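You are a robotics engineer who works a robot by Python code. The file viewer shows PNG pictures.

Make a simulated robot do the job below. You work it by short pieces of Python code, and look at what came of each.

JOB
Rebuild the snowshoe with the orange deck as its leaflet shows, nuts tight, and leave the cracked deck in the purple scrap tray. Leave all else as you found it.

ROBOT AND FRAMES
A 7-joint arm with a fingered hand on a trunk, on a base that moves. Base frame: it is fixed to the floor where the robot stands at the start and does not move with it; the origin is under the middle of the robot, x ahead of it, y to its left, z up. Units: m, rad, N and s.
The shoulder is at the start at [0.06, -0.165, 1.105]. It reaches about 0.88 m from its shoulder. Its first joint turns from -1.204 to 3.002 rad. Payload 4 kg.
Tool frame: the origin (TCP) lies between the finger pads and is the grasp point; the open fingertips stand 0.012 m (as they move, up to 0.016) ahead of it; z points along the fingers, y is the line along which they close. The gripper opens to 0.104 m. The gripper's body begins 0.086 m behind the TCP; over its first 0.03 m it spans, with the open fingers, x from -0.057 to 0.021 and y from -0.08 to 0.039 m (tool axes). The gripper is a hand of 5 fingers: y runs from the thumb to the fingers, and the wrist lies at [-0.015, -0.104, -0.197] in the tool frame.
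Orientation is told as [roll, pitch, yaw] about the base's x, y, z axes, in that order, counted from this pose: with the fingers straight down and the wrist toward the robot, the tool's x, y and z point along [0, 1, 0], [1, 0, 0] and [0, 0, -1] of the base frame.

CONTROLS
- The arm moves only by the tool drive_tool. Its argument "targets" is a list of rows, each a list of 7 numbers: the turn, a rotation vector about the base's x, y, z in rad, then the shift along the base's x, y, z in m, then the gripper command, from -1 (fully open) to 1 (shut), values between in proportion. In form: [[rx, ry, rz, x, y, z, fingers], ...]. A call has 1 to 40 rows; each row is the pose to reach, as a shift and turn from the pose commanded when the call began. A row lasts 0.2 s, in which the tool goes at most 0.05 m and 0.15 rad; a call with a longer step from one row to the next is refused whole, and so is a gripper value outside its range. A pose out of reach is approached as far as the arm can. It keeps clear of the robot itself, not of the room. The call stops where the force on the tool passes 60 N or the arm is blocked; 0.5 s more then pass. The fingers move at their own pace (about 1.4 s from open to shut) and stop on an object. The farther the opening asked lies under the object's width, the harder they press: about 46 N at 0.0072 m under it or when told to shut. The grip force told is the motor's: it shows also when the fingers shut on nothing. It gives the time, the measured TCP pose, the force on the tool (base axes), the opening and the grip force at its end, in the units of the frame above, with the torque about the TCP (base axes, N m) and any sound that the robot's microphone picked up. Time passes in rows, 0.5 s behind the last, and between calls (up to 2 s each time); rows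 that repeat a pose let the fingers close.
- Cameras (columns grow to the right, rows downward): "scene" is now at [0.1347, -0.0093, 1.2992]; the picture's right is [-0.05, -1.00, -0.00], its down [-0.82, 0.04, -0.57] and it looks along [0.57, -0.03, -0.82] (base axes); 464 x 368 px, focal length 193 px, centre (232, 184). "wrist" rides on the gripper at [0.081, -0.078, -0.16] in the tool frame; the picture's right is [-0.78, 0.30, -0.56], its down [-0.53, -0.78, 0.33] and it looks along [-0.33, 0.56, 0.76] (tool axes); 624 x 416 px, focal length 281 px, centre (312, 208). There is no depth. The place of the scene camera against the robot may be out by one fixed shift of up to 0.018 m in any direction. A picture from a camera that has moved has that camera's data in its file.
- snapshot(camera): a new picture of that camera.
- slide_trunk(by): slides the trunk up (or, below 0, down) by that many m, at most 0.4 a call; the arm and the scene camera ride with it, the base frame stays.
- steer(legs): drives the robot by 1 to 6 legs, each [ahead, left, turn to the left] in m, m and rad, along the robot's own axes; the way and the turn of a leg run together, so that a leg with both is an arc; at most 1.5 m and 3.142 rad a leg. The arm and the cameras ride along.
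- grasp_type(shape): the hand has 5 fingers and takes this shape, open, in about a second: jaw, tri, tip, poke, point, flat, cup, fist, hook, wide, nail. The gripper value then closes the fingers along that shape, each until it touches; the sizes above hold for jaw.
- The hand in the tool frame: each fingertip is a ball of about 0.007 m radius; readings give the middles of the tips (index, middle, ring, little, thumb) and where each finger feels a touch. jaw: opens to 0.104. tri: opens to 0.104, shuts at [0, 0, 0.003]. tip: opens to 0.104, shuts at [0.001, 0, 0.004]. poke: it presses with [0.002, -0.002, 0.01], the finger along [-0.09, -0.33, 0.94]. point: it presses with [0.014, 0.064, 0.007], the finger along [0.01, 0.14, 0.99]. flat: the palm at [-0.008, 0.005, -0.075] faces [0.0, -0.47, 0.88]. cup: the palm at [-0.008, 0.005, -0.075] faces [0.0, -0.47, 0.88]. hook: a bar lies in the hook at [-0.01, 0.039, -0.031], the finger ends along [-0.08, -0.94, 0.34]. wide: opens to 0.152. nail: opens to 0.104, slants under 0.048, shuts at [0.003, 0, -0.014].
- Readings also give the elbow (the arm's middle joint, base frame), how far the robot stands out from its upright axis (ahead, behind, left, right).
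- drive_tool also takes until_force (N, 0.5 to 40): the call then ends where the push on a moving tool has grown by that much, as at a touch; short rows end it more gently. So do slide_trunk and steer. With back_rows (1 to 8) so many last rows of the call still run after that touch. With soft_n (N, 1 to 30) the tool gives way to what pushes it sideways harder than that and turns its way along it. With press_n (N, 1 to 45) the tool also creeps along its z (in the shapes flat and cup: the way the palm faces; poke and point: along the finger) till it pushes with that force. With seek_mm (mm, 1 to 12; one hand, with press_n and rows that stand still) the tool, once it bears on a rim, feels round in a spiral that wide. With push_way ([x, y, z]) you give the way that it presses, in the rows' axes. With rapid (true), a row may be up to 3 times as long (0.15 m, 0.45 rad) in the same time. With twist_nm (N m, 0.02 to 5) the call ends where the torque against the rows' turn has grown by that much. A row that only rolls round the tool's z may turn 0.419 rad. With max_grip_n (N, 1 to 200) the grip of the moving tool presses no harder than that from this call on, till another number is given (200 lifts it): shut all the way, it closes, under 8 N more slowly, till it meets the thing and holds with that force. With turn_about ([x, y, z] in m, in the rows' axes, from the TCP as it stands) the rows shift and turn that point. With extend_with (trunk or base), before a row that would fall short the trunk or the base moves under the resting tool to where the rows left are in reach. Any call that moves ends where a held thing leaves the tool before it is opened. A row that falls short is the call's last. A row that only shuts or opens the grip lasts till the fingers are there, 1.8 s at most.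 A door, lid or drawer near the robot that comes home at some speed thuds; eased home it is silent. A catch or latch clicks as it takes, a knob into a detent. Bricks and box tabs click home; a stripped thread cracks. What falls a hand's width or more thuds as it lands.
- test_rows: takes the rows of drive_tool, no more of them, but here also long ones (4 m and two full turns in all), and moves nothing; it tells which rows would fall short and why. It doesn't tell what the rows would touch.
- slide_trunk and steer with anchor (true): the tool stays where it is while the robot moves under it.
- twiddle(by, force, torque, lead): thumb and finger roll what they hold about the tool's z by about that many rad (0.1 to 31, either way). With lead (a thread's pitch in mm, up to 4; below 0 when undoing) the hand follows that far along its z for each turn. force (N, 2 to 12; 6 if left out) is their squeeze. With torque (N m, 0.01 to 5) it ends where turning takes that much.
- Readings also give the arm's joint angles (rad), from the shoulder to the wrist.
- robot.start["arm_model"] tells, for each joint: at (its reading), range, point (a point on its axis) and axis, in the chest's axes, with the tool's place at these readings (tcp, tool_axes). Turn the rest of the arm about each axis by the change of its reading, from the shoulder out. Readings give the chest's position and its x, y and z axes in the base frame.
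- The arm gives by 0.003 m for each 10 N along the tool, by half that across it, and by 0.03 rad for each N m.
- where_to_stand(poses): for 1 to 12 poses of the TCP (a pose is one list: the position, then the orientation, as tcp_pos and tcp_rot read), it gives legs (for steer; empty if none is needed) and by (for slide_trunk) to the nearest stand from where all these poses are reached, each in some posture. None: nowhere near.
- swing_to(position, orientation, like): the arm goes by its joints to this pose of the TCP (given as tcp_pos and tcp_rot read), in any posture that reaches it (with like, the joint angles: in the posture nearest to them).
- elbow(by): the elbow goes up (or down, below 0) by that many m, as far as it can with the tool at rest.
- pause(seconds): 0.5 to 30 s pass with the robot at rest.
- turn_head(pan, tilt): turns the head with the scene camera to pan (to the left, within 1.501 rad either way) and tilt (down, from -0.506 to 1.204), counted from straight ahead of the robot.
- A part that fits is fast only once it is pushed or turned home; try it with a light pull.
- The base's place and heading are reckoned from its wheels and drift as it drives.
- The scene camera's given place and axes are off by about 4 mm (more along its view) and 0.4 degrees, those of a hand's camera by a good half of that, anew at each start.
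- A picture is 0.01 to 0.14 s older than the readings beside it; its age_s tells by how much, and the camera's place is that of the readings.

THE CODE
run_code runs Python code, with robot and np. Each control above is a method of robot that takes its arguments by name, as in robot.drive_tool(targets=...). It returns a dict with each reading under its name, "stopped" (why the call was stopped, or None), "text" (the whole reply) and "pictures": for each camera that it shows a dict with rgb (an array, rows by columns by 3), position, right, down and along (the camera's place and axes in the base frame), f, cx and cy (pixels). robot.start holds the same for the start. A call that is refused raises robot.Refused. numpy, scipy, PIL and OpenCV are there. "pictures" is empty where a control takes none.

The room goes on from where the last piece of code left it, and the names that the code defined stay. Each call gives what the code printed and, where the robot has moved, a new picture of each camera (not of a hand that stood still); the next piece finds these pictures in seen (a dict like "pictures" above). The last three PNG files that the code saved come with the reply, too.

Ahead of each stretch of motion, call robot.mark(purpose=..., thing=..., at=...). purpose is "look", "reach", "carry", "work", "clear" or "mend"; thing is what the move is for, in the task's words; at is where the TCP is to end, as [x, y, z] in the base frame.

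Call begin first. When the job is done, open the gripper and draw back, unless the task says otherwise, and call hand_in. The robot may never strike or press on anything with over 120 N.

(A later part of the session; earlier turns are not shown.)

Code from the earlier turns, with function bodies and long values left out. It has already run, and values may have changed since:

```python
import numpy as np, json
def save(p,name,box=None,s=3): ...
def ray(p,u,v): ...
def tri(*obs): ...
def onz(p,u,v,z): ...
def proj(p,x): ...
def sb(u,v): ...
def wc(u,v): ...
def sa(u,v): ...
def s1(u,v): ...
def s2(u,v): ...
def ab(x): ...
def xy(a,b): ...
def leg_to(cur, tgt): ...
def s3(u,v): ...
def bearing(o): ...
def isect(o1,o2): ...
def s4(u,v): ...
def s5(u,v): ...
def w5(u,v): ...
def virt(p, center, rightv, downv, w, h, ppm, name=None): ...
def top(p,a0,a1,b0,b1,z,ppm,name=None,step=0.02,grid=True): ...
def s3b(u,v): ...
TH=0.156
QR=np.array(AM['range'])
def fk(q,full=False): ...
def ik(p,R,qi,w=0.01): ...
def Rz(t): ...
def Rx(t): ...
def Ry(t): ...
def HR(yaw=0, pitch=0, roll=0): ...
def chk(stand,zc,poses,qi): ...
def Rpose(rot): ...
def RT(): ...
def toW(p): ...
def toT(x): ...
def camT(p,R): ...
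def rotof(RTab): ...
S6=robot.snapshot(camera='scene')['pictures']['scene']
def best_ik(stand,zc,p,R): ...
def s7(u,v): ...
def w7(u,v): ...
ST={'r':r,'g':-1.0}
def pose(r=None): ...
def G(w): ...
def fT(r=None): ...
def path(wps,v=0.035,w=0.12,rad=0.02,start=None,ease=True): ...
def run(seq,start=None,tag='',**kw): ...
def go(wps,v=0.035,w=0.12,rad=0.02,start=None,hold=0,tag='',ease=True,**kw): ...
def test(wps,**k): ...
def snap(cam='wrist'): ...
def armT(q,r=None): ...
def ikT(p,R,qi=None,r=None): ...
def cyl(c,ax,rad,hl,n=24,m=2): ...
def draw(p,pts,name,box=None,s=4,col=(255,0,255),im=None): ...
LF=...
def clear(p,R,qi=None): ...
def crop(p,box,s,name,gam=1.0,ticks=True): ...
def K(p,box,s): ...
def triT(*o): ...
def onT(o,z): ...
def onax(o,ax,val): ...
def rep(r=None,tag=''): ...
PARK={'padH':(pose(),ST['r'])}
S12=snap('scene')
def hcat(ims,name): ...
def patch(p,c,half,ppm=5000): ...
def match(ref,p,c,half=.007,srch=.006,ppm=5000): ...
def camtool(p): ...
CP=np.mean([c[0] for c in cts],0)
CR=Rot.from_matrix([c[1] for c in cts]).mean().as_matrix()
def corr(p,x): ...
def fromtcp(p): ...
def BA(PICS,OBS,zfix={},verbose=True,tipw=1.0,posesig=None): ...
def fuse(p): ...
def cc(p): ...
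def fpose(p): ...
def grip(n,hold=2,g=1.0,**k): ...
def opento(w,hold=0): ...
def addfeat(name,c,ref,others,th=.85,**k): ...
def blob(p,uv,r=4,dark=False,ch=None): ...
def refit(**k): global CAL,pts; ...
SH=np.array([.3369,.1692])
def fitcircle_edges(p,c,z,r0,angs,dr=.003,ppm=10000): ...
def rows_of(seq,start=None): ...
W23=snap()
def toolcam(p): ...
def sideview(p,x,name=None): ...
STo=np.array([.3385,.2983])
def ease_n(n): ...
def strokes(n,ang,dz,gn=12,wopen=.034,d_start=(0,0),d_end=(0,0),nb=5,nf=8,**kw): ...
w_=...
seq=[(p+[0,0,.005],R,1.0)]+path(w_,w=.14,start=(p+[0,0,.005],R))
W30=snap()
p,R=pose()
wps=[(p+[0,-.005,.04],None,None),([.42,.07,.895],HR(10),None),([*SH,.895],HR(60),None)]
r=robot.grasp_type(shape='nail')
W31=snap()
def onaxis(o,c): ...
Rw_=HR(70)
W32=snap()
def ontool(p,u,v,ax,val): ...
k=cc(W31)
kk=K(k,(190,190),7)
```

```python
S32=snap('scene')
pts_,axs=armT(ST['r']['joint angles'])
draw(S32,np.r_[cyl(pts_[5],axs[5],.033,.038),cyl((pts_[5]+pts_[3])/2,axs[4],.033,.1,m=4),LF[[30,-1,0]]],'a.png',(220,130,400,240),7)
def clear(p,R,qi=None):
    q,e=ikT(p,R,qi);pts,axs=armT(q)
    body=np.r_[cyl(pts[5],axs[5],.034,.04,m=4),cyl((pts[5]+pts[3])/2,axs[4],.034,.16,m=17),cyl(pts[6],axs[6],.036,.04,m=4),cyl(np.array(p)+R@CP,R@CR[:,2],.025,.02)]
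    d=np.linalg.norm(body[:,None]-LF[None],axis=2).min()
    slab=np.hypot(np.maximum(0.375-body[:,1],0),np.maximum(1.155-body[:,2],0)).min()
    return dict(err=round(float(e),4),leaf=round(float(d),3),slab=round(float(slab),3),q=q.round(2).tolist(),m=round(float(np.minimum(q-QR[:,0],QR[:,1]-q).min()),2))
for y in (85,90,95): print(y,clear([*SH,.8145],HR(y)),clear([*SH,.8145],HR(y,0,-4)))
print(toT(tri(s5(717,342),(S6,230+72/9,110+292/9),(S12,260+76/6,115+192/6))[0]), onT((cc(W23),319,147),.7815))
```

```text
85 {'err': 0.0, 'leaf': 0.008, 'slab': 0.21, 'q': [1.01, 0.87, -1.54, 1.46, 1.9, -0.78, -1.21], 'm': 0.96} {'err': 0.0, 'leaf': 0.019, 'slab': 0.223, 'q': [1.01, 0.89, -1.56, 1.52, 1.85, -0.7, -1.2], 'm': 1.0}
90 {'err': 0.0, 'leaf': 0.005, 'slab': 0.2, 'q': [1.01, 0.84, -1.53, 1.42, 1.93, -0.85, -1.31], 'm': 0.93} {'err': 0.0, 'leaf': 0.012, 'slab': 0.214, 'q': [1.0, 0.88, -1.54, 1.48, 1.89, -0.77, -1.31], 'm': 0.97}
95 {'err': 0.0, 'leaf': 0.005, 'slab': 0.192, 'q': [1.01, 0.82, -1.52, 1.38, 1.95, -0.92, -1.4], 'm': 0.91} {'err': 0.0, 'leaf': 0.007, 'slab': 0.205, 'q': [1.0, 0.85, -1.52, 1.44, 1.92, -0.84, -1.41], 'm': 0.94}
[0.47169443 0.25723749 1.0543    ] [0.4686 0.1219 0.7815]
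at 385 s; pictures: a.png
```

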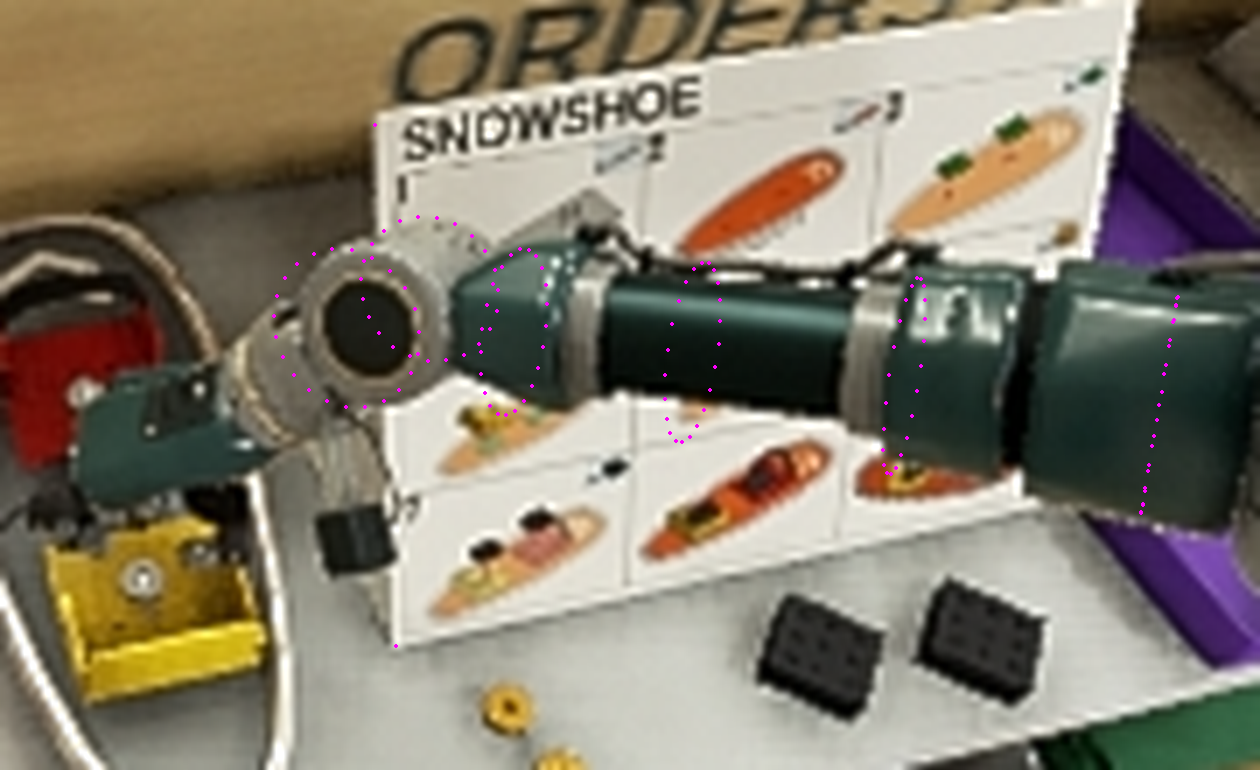

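```python
Rw_=HR(25);SH=np.array([.3371,.1692])
off=Rw_@np.array([-.0017,.0016,0])
tgt=np.r_[SH,0]+off
print(clear([*tgt[:2],.8145],Rw_))
go([([*tgt[:2],.842],Rw_,G(.030)),([*tgt[:2],.832],Rw_,None)],v=.006,w=.12,rad=.002,hold=1,start=fpose(W32))
W33=snap();p,R=fpose(W33);ft=np.array(ST['r']['fingertips']);print(ft[[0,4]],'mid of tips',p+R@ft[[0,4]].mean(0))
k=cc(W33);print(fitcircle_edges(k,SH,.8268,.012,np.r_[np.arange(-20,100,6),np.arange(130,180,6)],dr=.002))
crop(W33,(230,180,380,330),7,'a.png',0.7);
```

```text
{'err': 0.0, 'leaf': 0.076, 'slab': 0.273, 'q': [0.57, 0.91, -1.11, 1.82, 0.57, -0.78, 0.6], 'm': 0.7}
 p [0.3366 0.1723 0.8335] ypr [25.2 -0.4 -0.1] F [ 0.7 -0.8 -0.4] M [-0.01  0.03 -0.01] w 0.0303 gf 0.0 q [0.89, 0.97, -1.48, 1.87, 0.57, -0.74, 0.81] {}
[[ 0.0029  0.022  -0.0141]
 [ 0.0026 -0.0228 -0.0155]] mid of tips [0.33428373 0.17057011 0.8484472 ]
(array([0.33716, 0.16999, 0.01151]), np.float64(2.09))
at 387 s; pictures: scene, wrist, a.png
```

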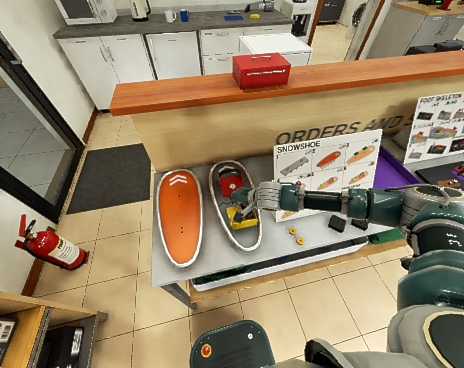

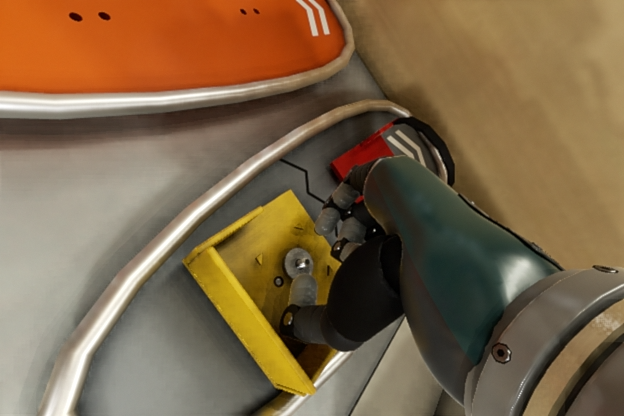

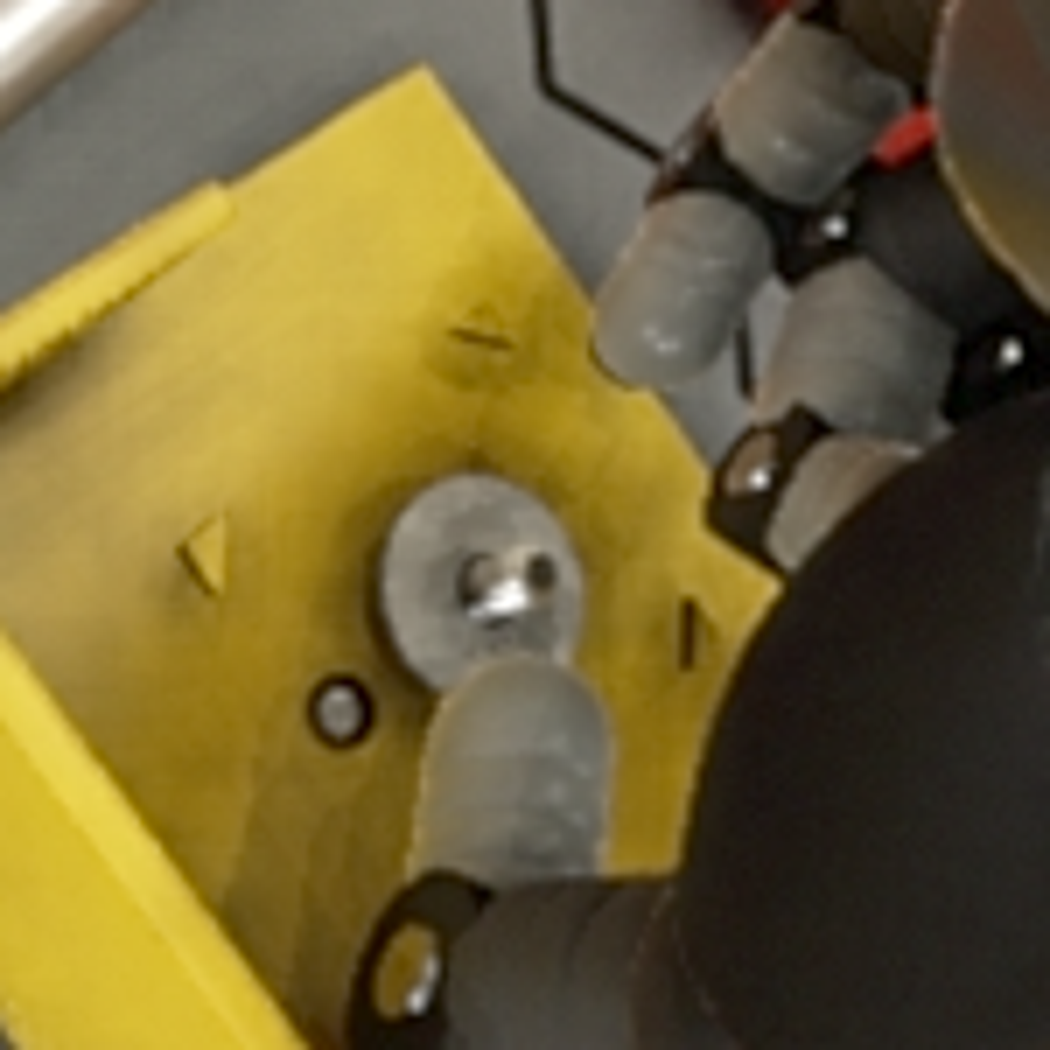

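```python
NM=np.array([.0025,-.0008,0])
tgt=np.r_[.3372,.1694,0]-Rw_@NM
go([([*tgt[:2],.827],Rw_,None),([*tgt[:2],.819],Rw_,None)],v=.005,rad=.001,start=fpose(W33),until_force=3)
r=robot.drive_tool(targets=[[0,0,0,0,0,0,ST['g']]]*5,press_n=3);ST['r']=r;rep()
W34=snap();crop(W34,(230,180,380,330),7,'a.png',0.7);print(r['fingertips'])
```

```text
p [0.3385 0.1692 0.8203] ypr [24.9 -0.1 -0.3] F [-0.2 -0.8  0.2] M [-0.01 -0.02 -0.01] w 0.0303 gf 0.0 q [0.86, 0.96, -1.48, 1.84, 0.52, -0.71, 0.84] {}
 p [0.3392 0.1706 0.8154] ypr [24.9 -0.1 -0.3] F [-0.4 -1.3  4.3] M [-0.03  0.01 -0.01] w 0.0308 gf 0.1 q [0.85, 0.95, -1.48, 1.83, 0.52, -0.7, 0.84] {'mean force': [0.12, -0.17, 1.71], 'touch': [[0.0064, 0.0184, -0.0065], None, None, None, [0.0001, -0.025, -0.0081]]}
[[0.0029, 0.022, -0.0141], [-0.0093, -0.003, -0.0469], [-0.0251, -0.0064, -0.0546], [-0.0368, -0.0082, -0.062], [0.0026, -0.0228, -0.0155]]
at 390 s; pictures: scene, wrist, a.png
```

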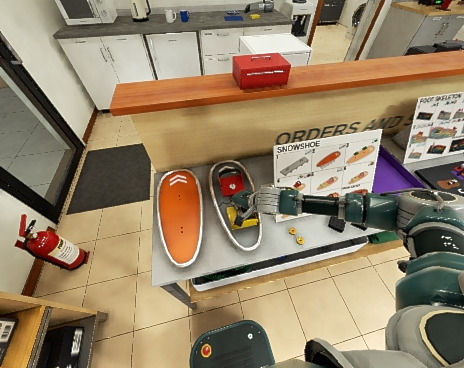

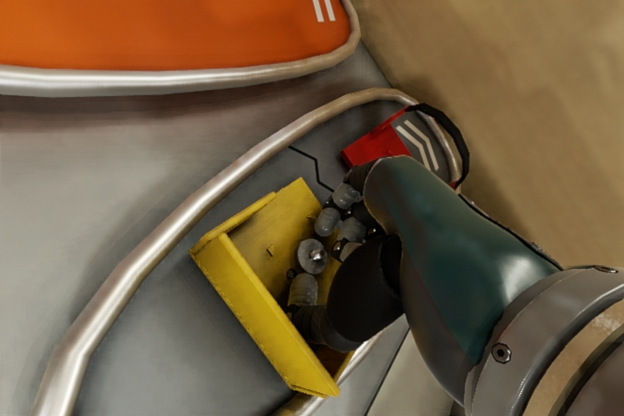

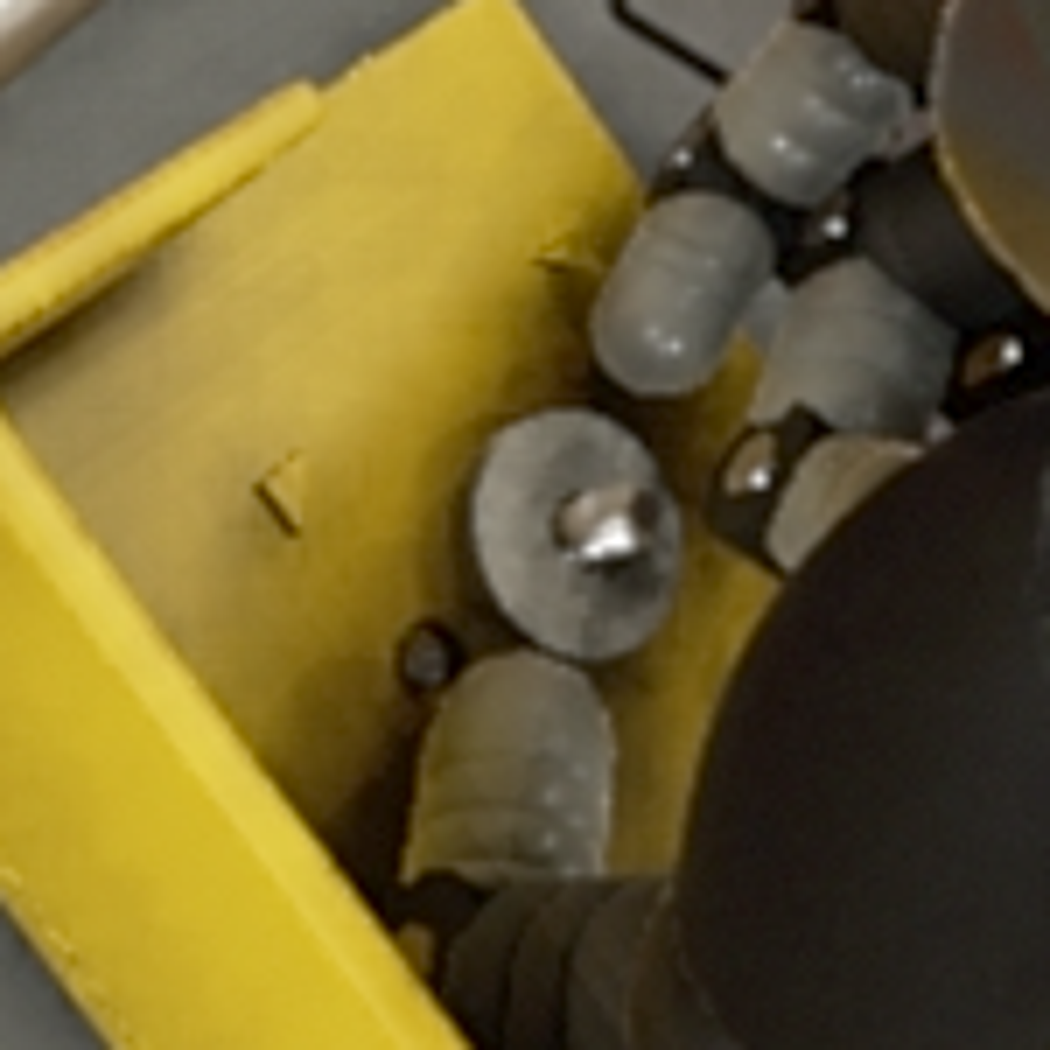

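```python
grip(5,hold=3,press_n=3)
W35=snap();print(ST['r']['fingertips'],fpose(W35)[0])
p,R=pose()
robot.mark(purpose="carry",thing="heel washer",at=toW([.472,.028,.775]).tolist())
run([(p+[0,0,z],R,1.) for z in (.004,.010,.018,.026)])
W36=snap()
hcat([crop(W35,(260,195,370,320),7,None,0.6),crop(W36,(260,195,370,320),7,None,0.6)],'a.png')
```

```text
grip p [0.3397 0.1704 0.8154] ypr [24.6  0.1 -0.3] F [0.6 0.4 3.2] M [-0.01  0.04 -0.01] w 0.0184 gf 4.6 q [0.85, 0.95, -1.48, 1.83, 0.51, -0.7, 0.84] {'mean force': [-0.08, 0.23, 2.83], 'touch': [[0.0027, 0.0117, -0.0103], None, None, None, [0.0042, -0.0122, -0.0122]]}
[[0.0019, 0.0166, -0.0139], [-0.0093, -0.0043, -0.0514], [-0.0247, -0.0069, -0.0592], [-0.036, -0.0076, -0.0654], [0.0028, -0.0177, -0.0149]] [0.33883709 0.16991793 0.81594795]
 p [0.3391 0.1697 0.8407] ypr [24.6 -0.1 -0.3] F [-0.1 -0.2 -0.6] M [ 0.02 -0.03 -0.01] w 0.0171 gf 4.8 q [0.88, 0.98, -1.46, 1.89, 0.56, -0.75, 0.82] {'touch': [[0.0014, 0.0111, -0.0087], None, None, None, [0.0035, -0.0117, -0.0069]]}
at 393 s; pictures: scene, wrist, a.png
```

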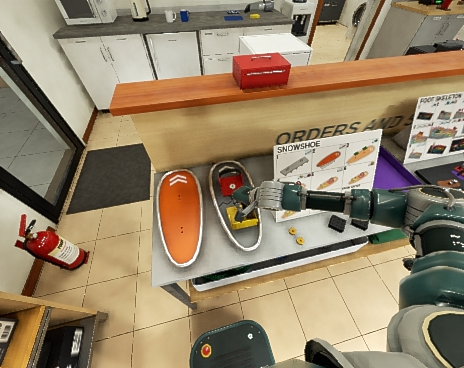

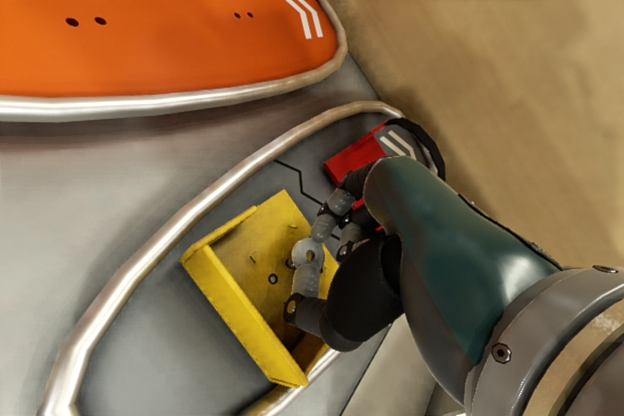

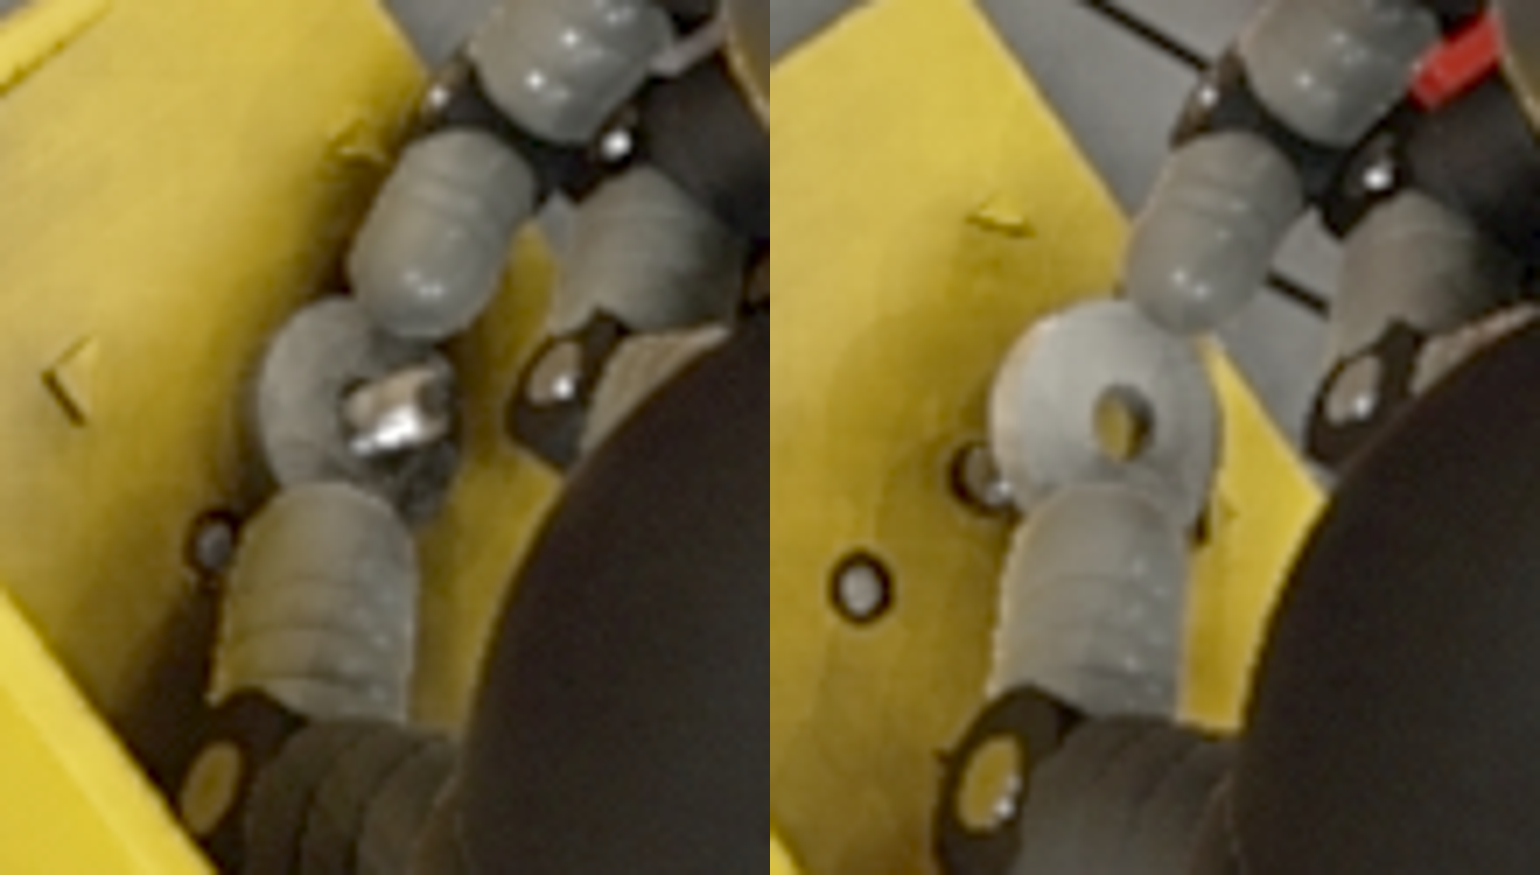

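```python
p,R=pose()
w_=[(p+[0,0,.035],None,None),([.41,.08,.875],HR(10),None),([.47,.037,.82],HR(0),None),([.475,.035,.785],HR(0),None)]
go(w_,v=.03,max_grip_n=5)
go([([.475,.035,.768],HR(0),None)],v=.002,until_force=2,ease=False)
W37=snap();PARK['washH']=(fpose(W37),ST['r'])
robot.mark(purpose="clear",thing="heel washer",at=toW([.475,.035,.82]).tolist())
opento(.032)
W38=snap()
hcat([crop(W37,(260,195,370,320),7,None,0.8),crop(W38,(260,195,370,320),7,None,0.8)],'a.png')
```

```text
p [0.4758 0.0364 0.7848] ypr [0.1 0.1 0.1] F [0.3 0.2 0.4] M [-0.03  0.01  0.02] w 0.017 gf 5.5 q [0.5, 1.32, -1.47, 2.06, -0.07, -0.74, 1.6] {'touch': [[0.0009, 0.0113, -0.0087], None, None, None, [0.0016, -0.0119, -0.0077]]}
 p [0.4742 0.0354 0.7754] ypr [0.1 0.  0.1] F [-0.  -0.9  0.2] M [-0.01 -0.02  0.02] w 0.0169 gf 4.8 q [0.48, 1.31, -1.47, 2.03, -0.1, -0.74, 1.62] {'stopped': "stopped in row 7: the force on the tool changed by as much as was asked; the commanded pose now lies on the row's line, as far along as the tool got", 'touch': [[0.0007, 0.0112, -0.0094], None, None, None, [0.0025, -0.0106, -0.0091]]}
open p [0.474  0.0353 0.7755] ypr [0.1 0.  0.1] F [ 0.5  0.1 -0.3] M [-0.03  0.   -0.02] w 0.0316 gf 0.0 q [0.48, 1.31, -1.47, 2.04, -0.1, -0.74, 1.62] {'mean force': [0.22, -0.03, 0.05]}
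at 399 s; pictures: scene, wrist, a.png
```

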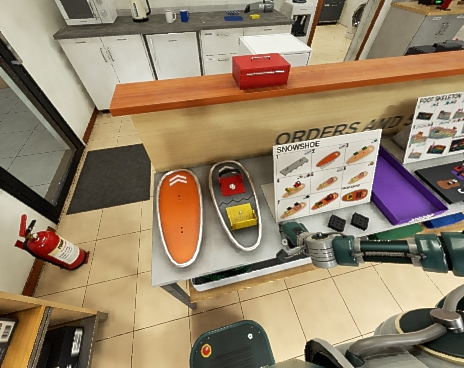

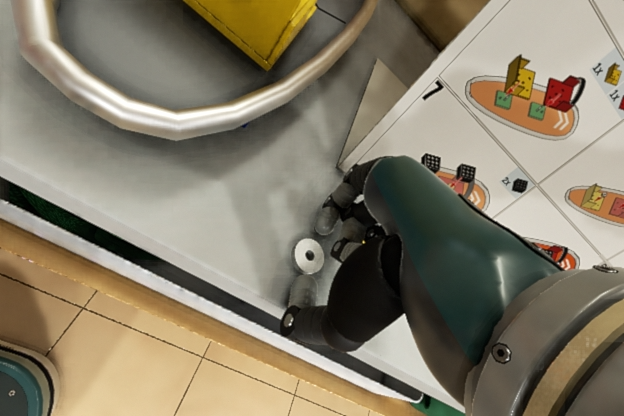

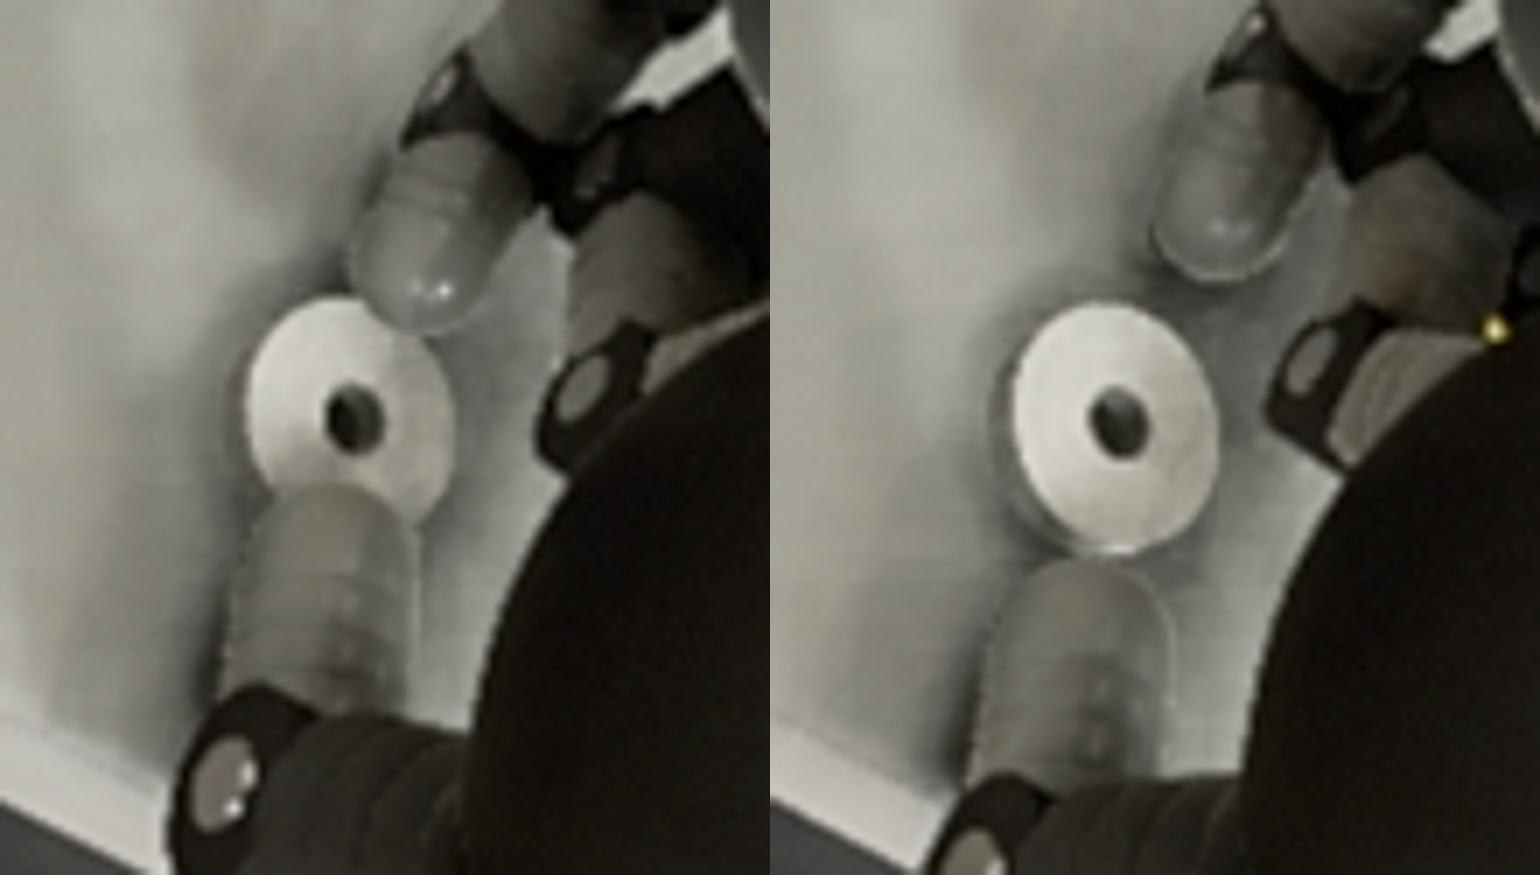

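```python
p,R=pose();Rw_=HR(-90)
tgt=np.r_[STo,0]-Rw_@NM
robot.mark(purpose="reach",thing="toe washer",at=toW([*tgt[:2],.815]).tolist())
wps=[(p+[0,0,.045],None,None),([.41,.09,.88],HR(-25),None),([.35,.22,.885],HR(-75),None),([*tgt[:2],.87],Rw_,G(.031)),([*tgt[:2],.84],Rw_,None)]
test(wps,w=.14)
go(wps,v=.035,w=.14,rad=.012,hold=1)
W39=snap();p,R=fpose(W39);ft=np.array(ST['r']['fingertips']);print(ft[[0,4]],'mid of tips',p+R@NM)
k=cc(W39);print(fitcircle_edges(k,STo,.8268,.012,np.r_[np.arange(-140,100,6)],dr=.002))
top(k,0.30,0.375,0.26,0.335,.8268,9000,'b.png',step=0.005);
crop(W39,(200,170,380,350),6,'a.png',0.7);
```

```text
every row is in reach
fingertips at the last pose, as now bent (base frame): [[0.713, -0.005, 0.853], [0.688, -0.02, 0.888], [0.689, -0.036, 0.897], [0.689, -0.048, 0.904], [0.667, -0.012, 0.855]]
 p [0.3401 0.2936 0.8413] ypr [-90.1  -0.2   0. ] F [ 1.  -0.7 -0.1] M [ 0.02  0.02 -0.03] w 0.0306 gf 0.1 q [0.94, 0.2, -1.08, 0.95, 0.35, -1.85, 2.17] {}
[[ 0.0021  0.0216 -0.013 ]
 [ 0.0012 -0.0243 -0.0144]] mid of tips [0.33776925 0.29571357 0.84042754]
(array([0.33889, 0.29731, 0.01176]), np.float64(0.3))
at 403 s; pictures: scene, wrist, b.png, a.png
```

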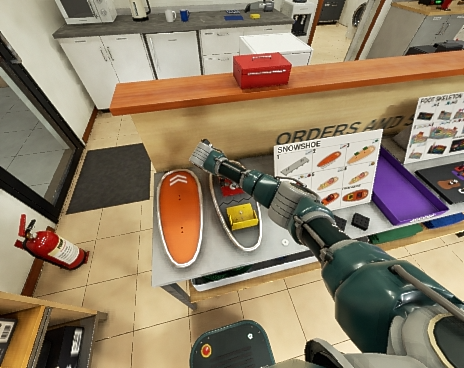

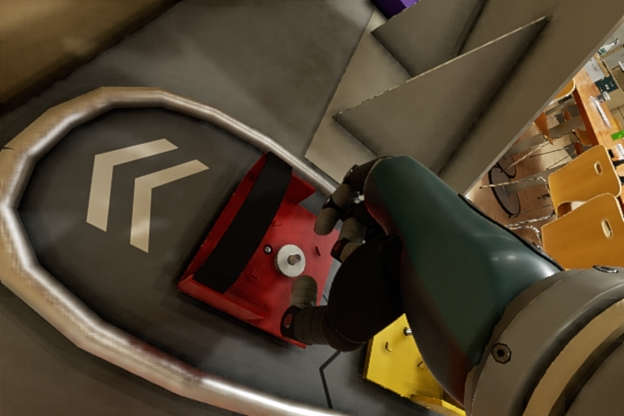

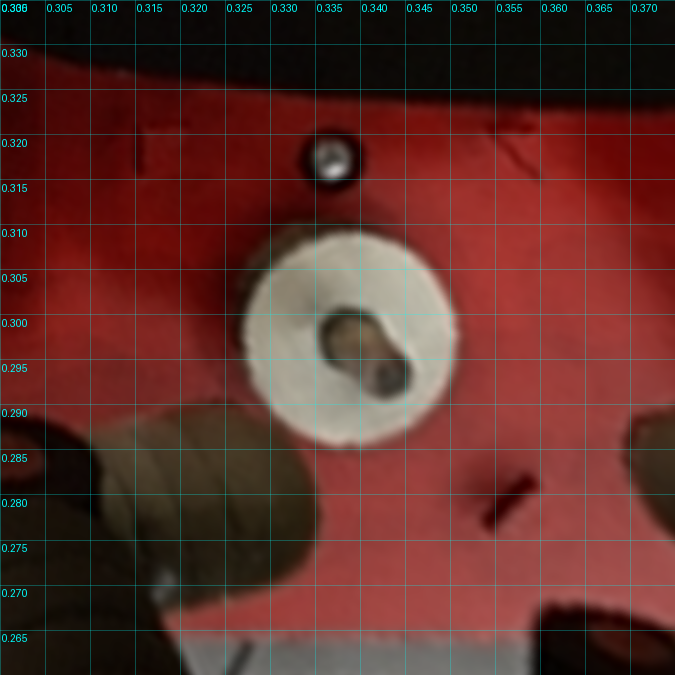

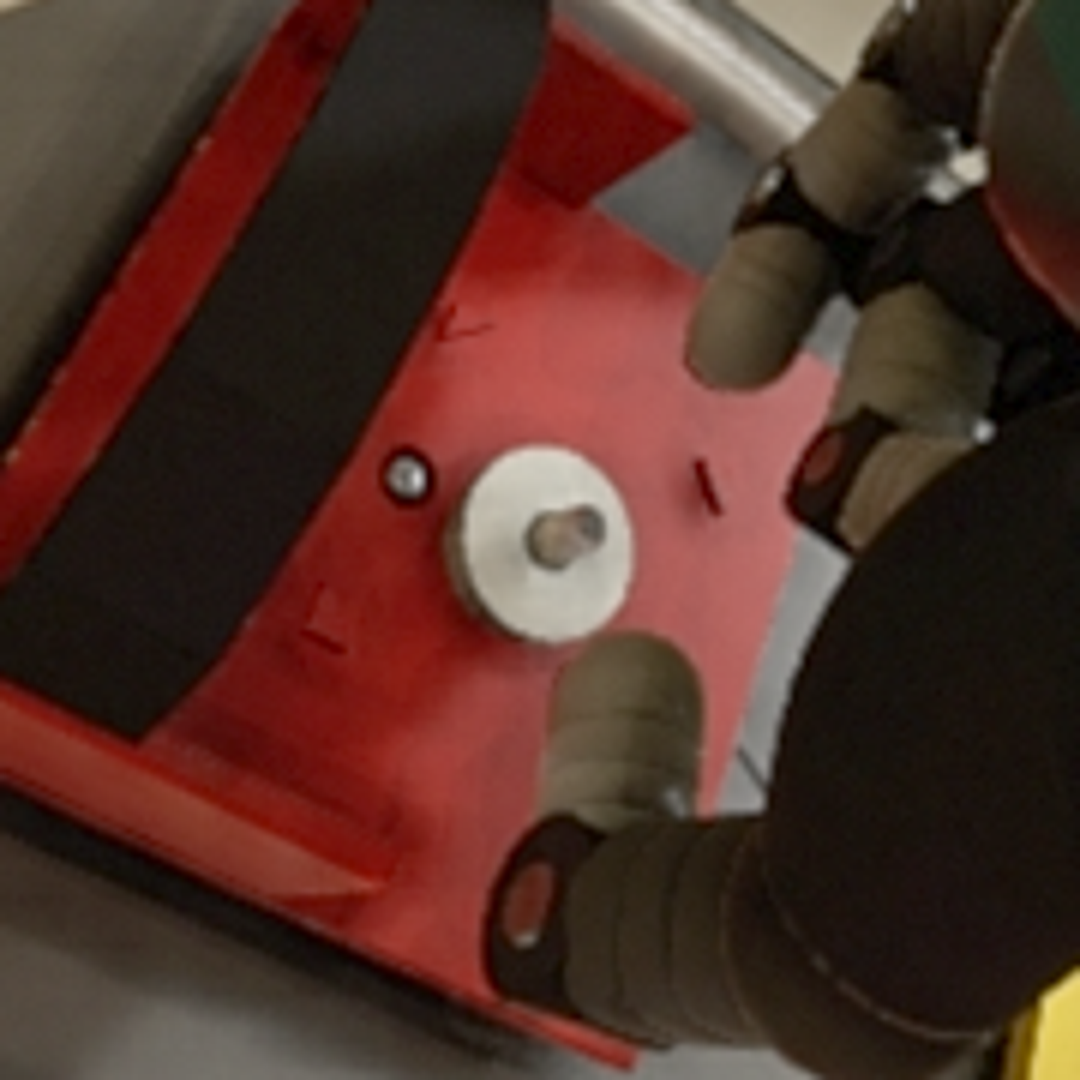

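```python
def nailpick(c,R,zs,start,gn=5,lift=(.004,.010,.018,.026)):
    tgt=np.r_[c,0]-R@NM
    r=go([([*tgt[:2],zs+.006],R,None),([*tgt[:2],zs-.002],R,None)],v=.005,rad=.001,start=start,until_force=3)
    r=robot.drive_tool(targets=[[0,0,0,0,0,0,ST['g']]]*4,press_n=3);ST['r']=r;rep()
    if abs(pose()[0][2]-(zs-.0062))>.0025: print('not on the surface');return None
    grip(gn,hold=3,press_n=3)
    a=snap();p,R=pose()
    run([(p+[0,0,z],R,1.) for z in lift]);return a,snap()
res=nailpick([.3388,.2975],Rw_,.8215,fpose(W39))
W40,W41=res;print(fpose(W40)[0])
hcat([crop(W40,(260,195,370,320),7,None,0.6),crop(W41,(260,195,370,320),7,None,0.6)],'a.png')
```

```text
p [0.3416 0.2988 0.8188] ypr [-90.    0.3  -0.2] F [ 0.2  1.1 -1.3] M [-0.04  0.03  0.  ] w 0.0306 gf 0.0 q [0.94, 0.16, -1.08, 0.84, 0.34, -1.77, 2.15] {}
 p [0.3413 0.2988 0.816 ] ypr [-89.9   0.3  -0.1] F [-0.9 -0.7  2.5] M [ 0.01 -0.04 -0.01] w 0.031 gf 0.1 q [0.94, 0.16, -1.08, 0.83, 0.33, -1.76, 2.15] {'mean force': [0.02, -0.05, 0.74], 'touch': [[0.006, 0.0174, -0.0071], None, None, None, [0.0018, -0.0237, -0.0072]]}
grip p [0.3419 0.3    0.816 ] ypr [-90.    0.3  -0.1] F [-0.7  1.   3.7] M [0.02 0.01 0.01] w 0.0184 gf 5.3 q [0.94, 0.16, -1.08, 0.83, 0.33, -1.76, 2.15] {'mean force': [0.64, -0.15, 3.01], 'touch': [[0.0024, 0.0086, -0.0068], None, None, None, [0.0004, -0.0177, -0.0079]]}
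 p [0.3422 0.2965 0.8398] ypr [-89.9   0.4  -0.1] F [-0.4  0.4  0.4] M [-0.02  0.01  0.  ] w 0.0165 gf 5.0 q [0.94, 0.19, -1.06, 0.93, 0.34, -1.84, 2.15] {'touch': [[-0.0012, 0.0088, -0.0081], None, None, None, [0.0003, -0.0136, -0.0079]]}
[0.34173369 0.29941223 0.81583131]
at 409 s; pictures: scene, wrist, a.png
```

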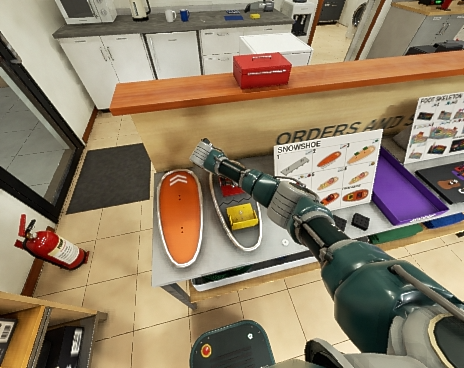

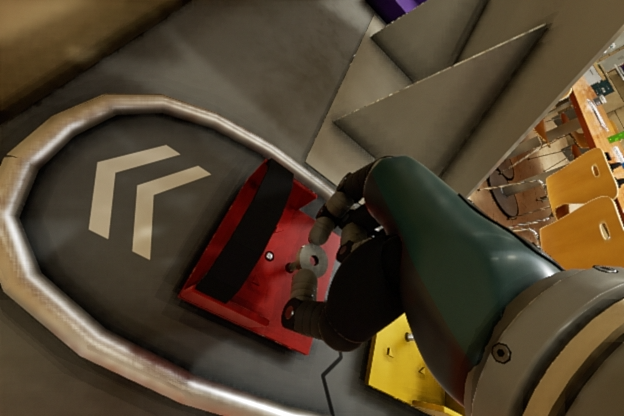

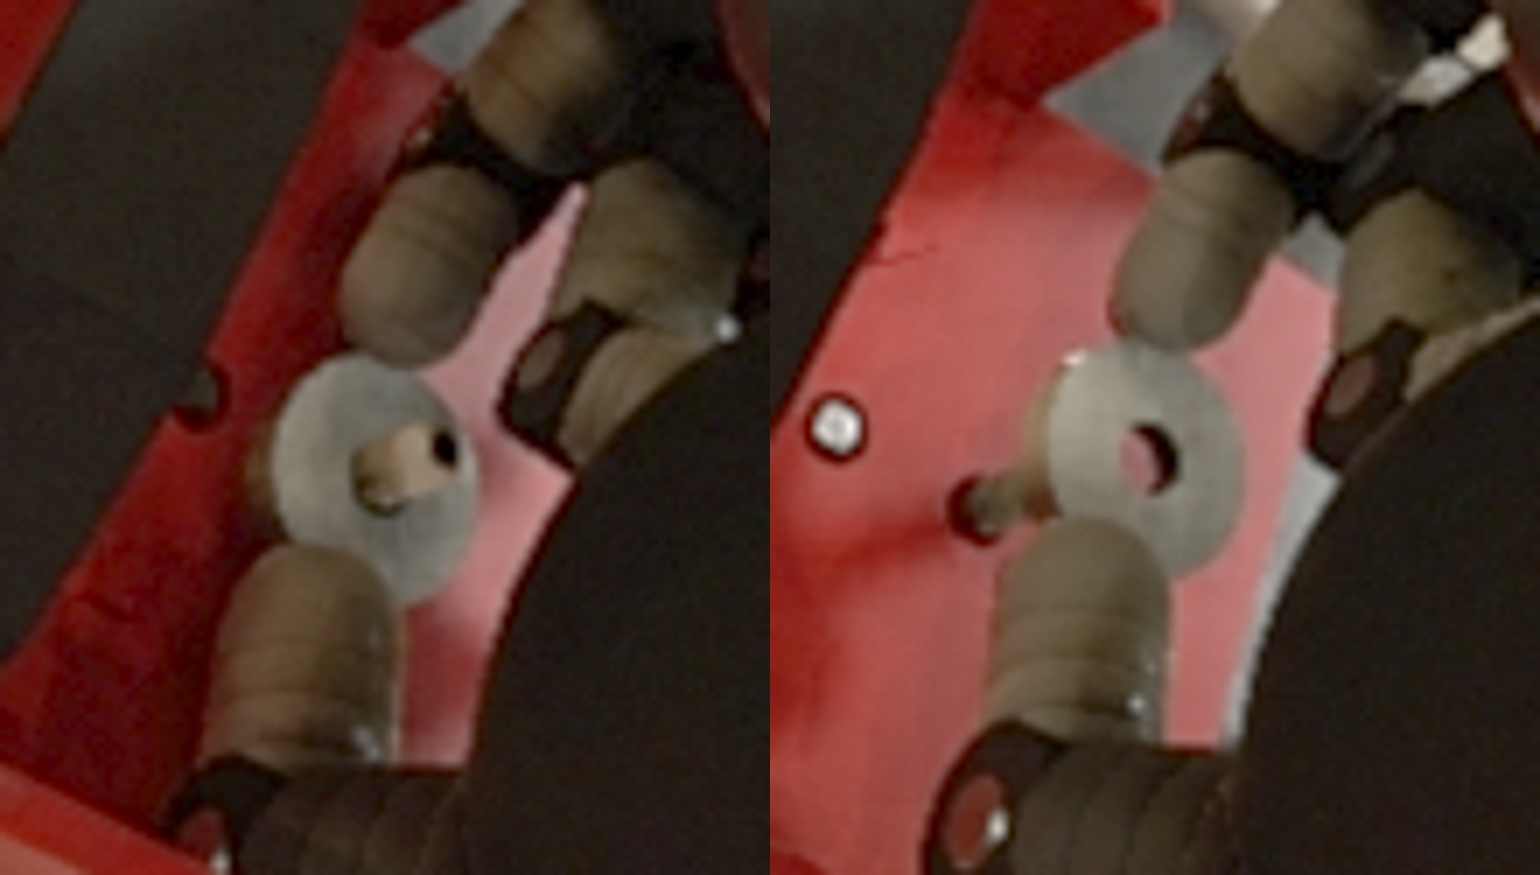

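```python
robot.mark(purpose="carry",thing="toe washer",at=toW([.472,.078,.775]).tolist())
p,R=pose()
w_=[(p+[0,-.004,.035],None,None),([.37,.17,.88],HR(-65),None),([.43,.075,.87],HR(-45),None),([.468,.074,.82],HR(-45),None),([.472,.076,.785],HR(-45),None)]
go(w_,v=.03,max_grip_n=5)
go([([.472,.076,.768],HR(-45),None)],v=.002,until_force=2,ease=False)
W42=snap();PARK['washT']=(fpose(W42),ST['r'])
robot.mark(purpose="clear",thing="toe washer",at=toW([.472,.076,.82]).tolist())
opento(.032)
W43=snap()
crop(W43,(220,150,420,350),5,'a.png',0.8);
```

```text
p [0.4692 0.0751 0.7864] ypr [-45.1  -0.3  -0.1] F [ 0.2 -0.3  0. ] M [ 0.03  0.01 -0.02] w 0.0164 gf 4.6 q [0.47, 1.05, -1.26, 2.0, 0.16, -1.42, 1.98] {'touch': [[-0.0001, 0.0091, -0.0075], None, None, None, [-0.0001, -0.0143, -0.0072]]}
 p [0.473  0.0782 0.7753] ypr [-45.1   0.1   0.1] F [0.6 0.4 1.6] M [-0.01 -0.01 -0.03] w 0.0172 gf 4.8 q [0.45, 1.03, -1.26, 1.96, 0.14, -1.38, 1.99] {'stopped': "stopped in row 9: the force on the tool changed by as much as was asked; the commanded pose now lies on the row's line, as far along as the tool got", 'touch': [[0.0008, 0.0088, -0.0078], None, None, None, [-0.0004, -0.0144, -0.0081]]}
open p [0.4727 0.0781 0.7752] ypr [-45.1   0.1   0.2] F [ 1.2 -1.   1.9] M [ 0.03 -0.    0.05] w 0.0372 gf 0.1 q [0.45, 1.03, -1.26, 1.96, 0.14, -1.38, 1.99] {'mean force': [-0.19, 0.17, 0.69], 'touch': [[0.0051, 0.0234, -0.006], None, None, None, None]}
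at 416 s; pictures: scene, wrist, a.png
```

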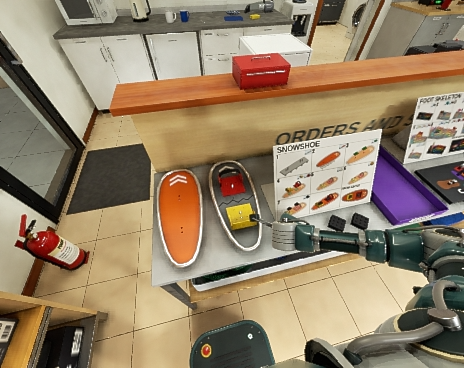

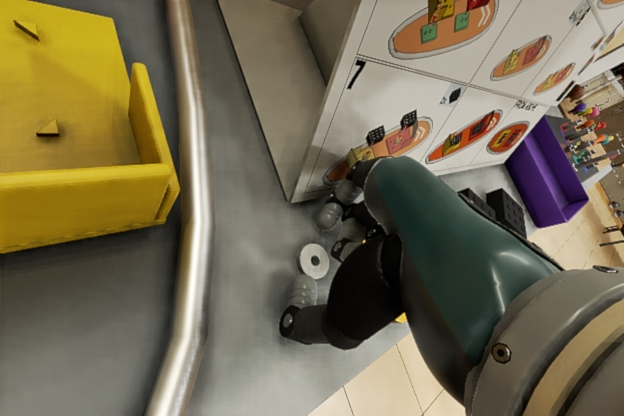

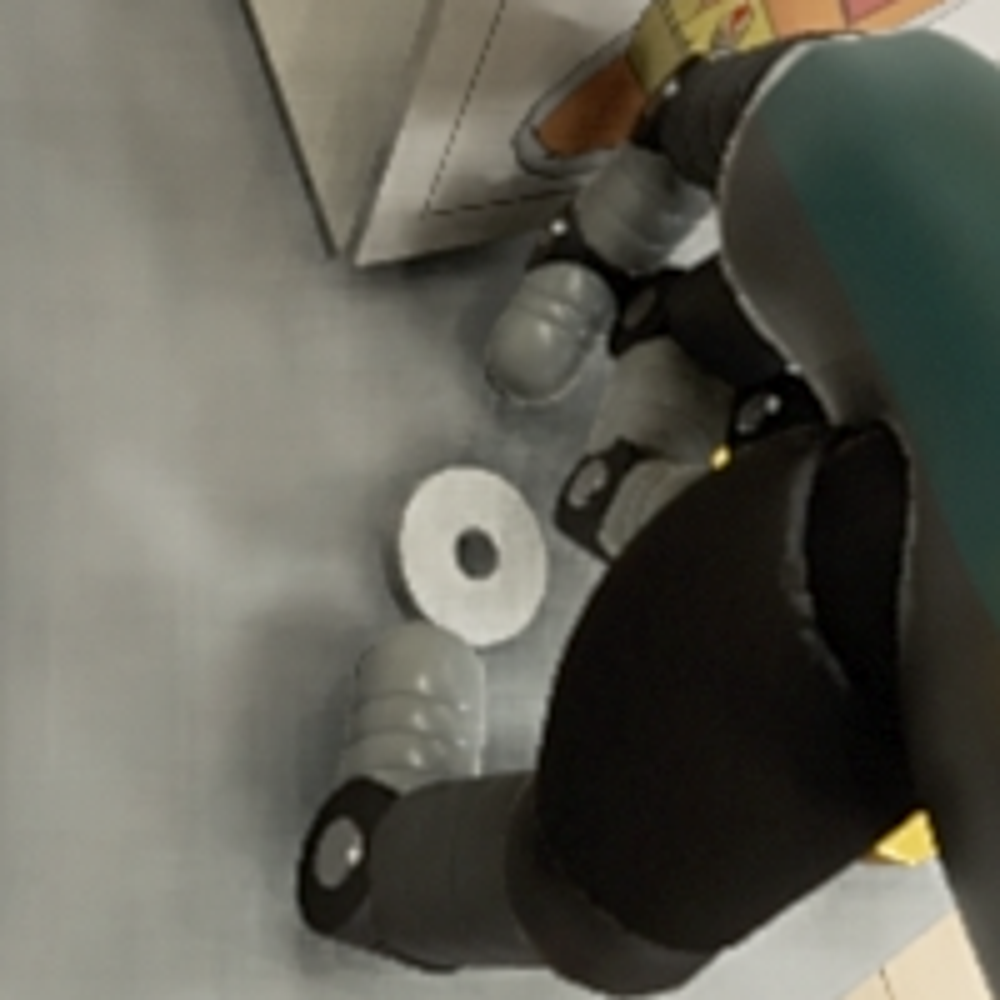

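```python
p,R=pose();Rb=HR(90,0,-10)
robot.mark(purpose="reach",thing="yellow heel binding",at=toW([.337,.14,.842]).tolist())
print(clear([.337,.14,.842],Rb))
wps=[(p+[0,-.005,.05],None,None),([.43,.075,.89],HR(10,0,-5),None),([.337,.135,.895],Rb,None)]
go(wps,v=.035,w=.14)
r=robot.grasp_type(shape='tri');ST['r']=r;ST['g']=-1.0;rep();print(r['fingertips'])
W44=snap();k=cc(W44)
top(k,0.27,0.41,0.09,0.23,.8215,6000,'a.png',step=0.01);
crop(W44,(170,180,350,360),6,'b.png',0.8);
```

```text
{'err': 0.0, 'leaf': 0.063, 'slab': 0.238, 'q': [0.48, 0.88, -0.82, 1.72, 1.44, -1.0, -1.17], 'm': 0.79}
 p [0.3386 0.1345 0.8929] ypr [ 90.2   0.  -10.3] F [ 0.6  0.3 -0.2] M [ 0.02  0.02 -0.03] w 0.0325 gf 0.1 q [1.08, 1.08, -1.53, 1.86, 1.7, -0.72, -1.07] {}
 p [0.3388 0.1344 0.8927] ypr [ 90.1   0.  -10.3] F [0.6 0.7 0.5] M [0.01 0.01 0.02] w 0.0964 gf 0.1 q [1.08, 1.08, -1.52, 1.86, 1.7, -0.72, -1.07] {}
[[0.0079, 0.059, 0.0041], [-0.0084, 0.055, 0.0045], [-0.0258, -0.0064, -0.0558], [-0.0358, -0.008, -0.0621], [0.0015, -0.0577, 0.0022]]
at 422 s; pictures: scene, wrist, a.png, b.png
```

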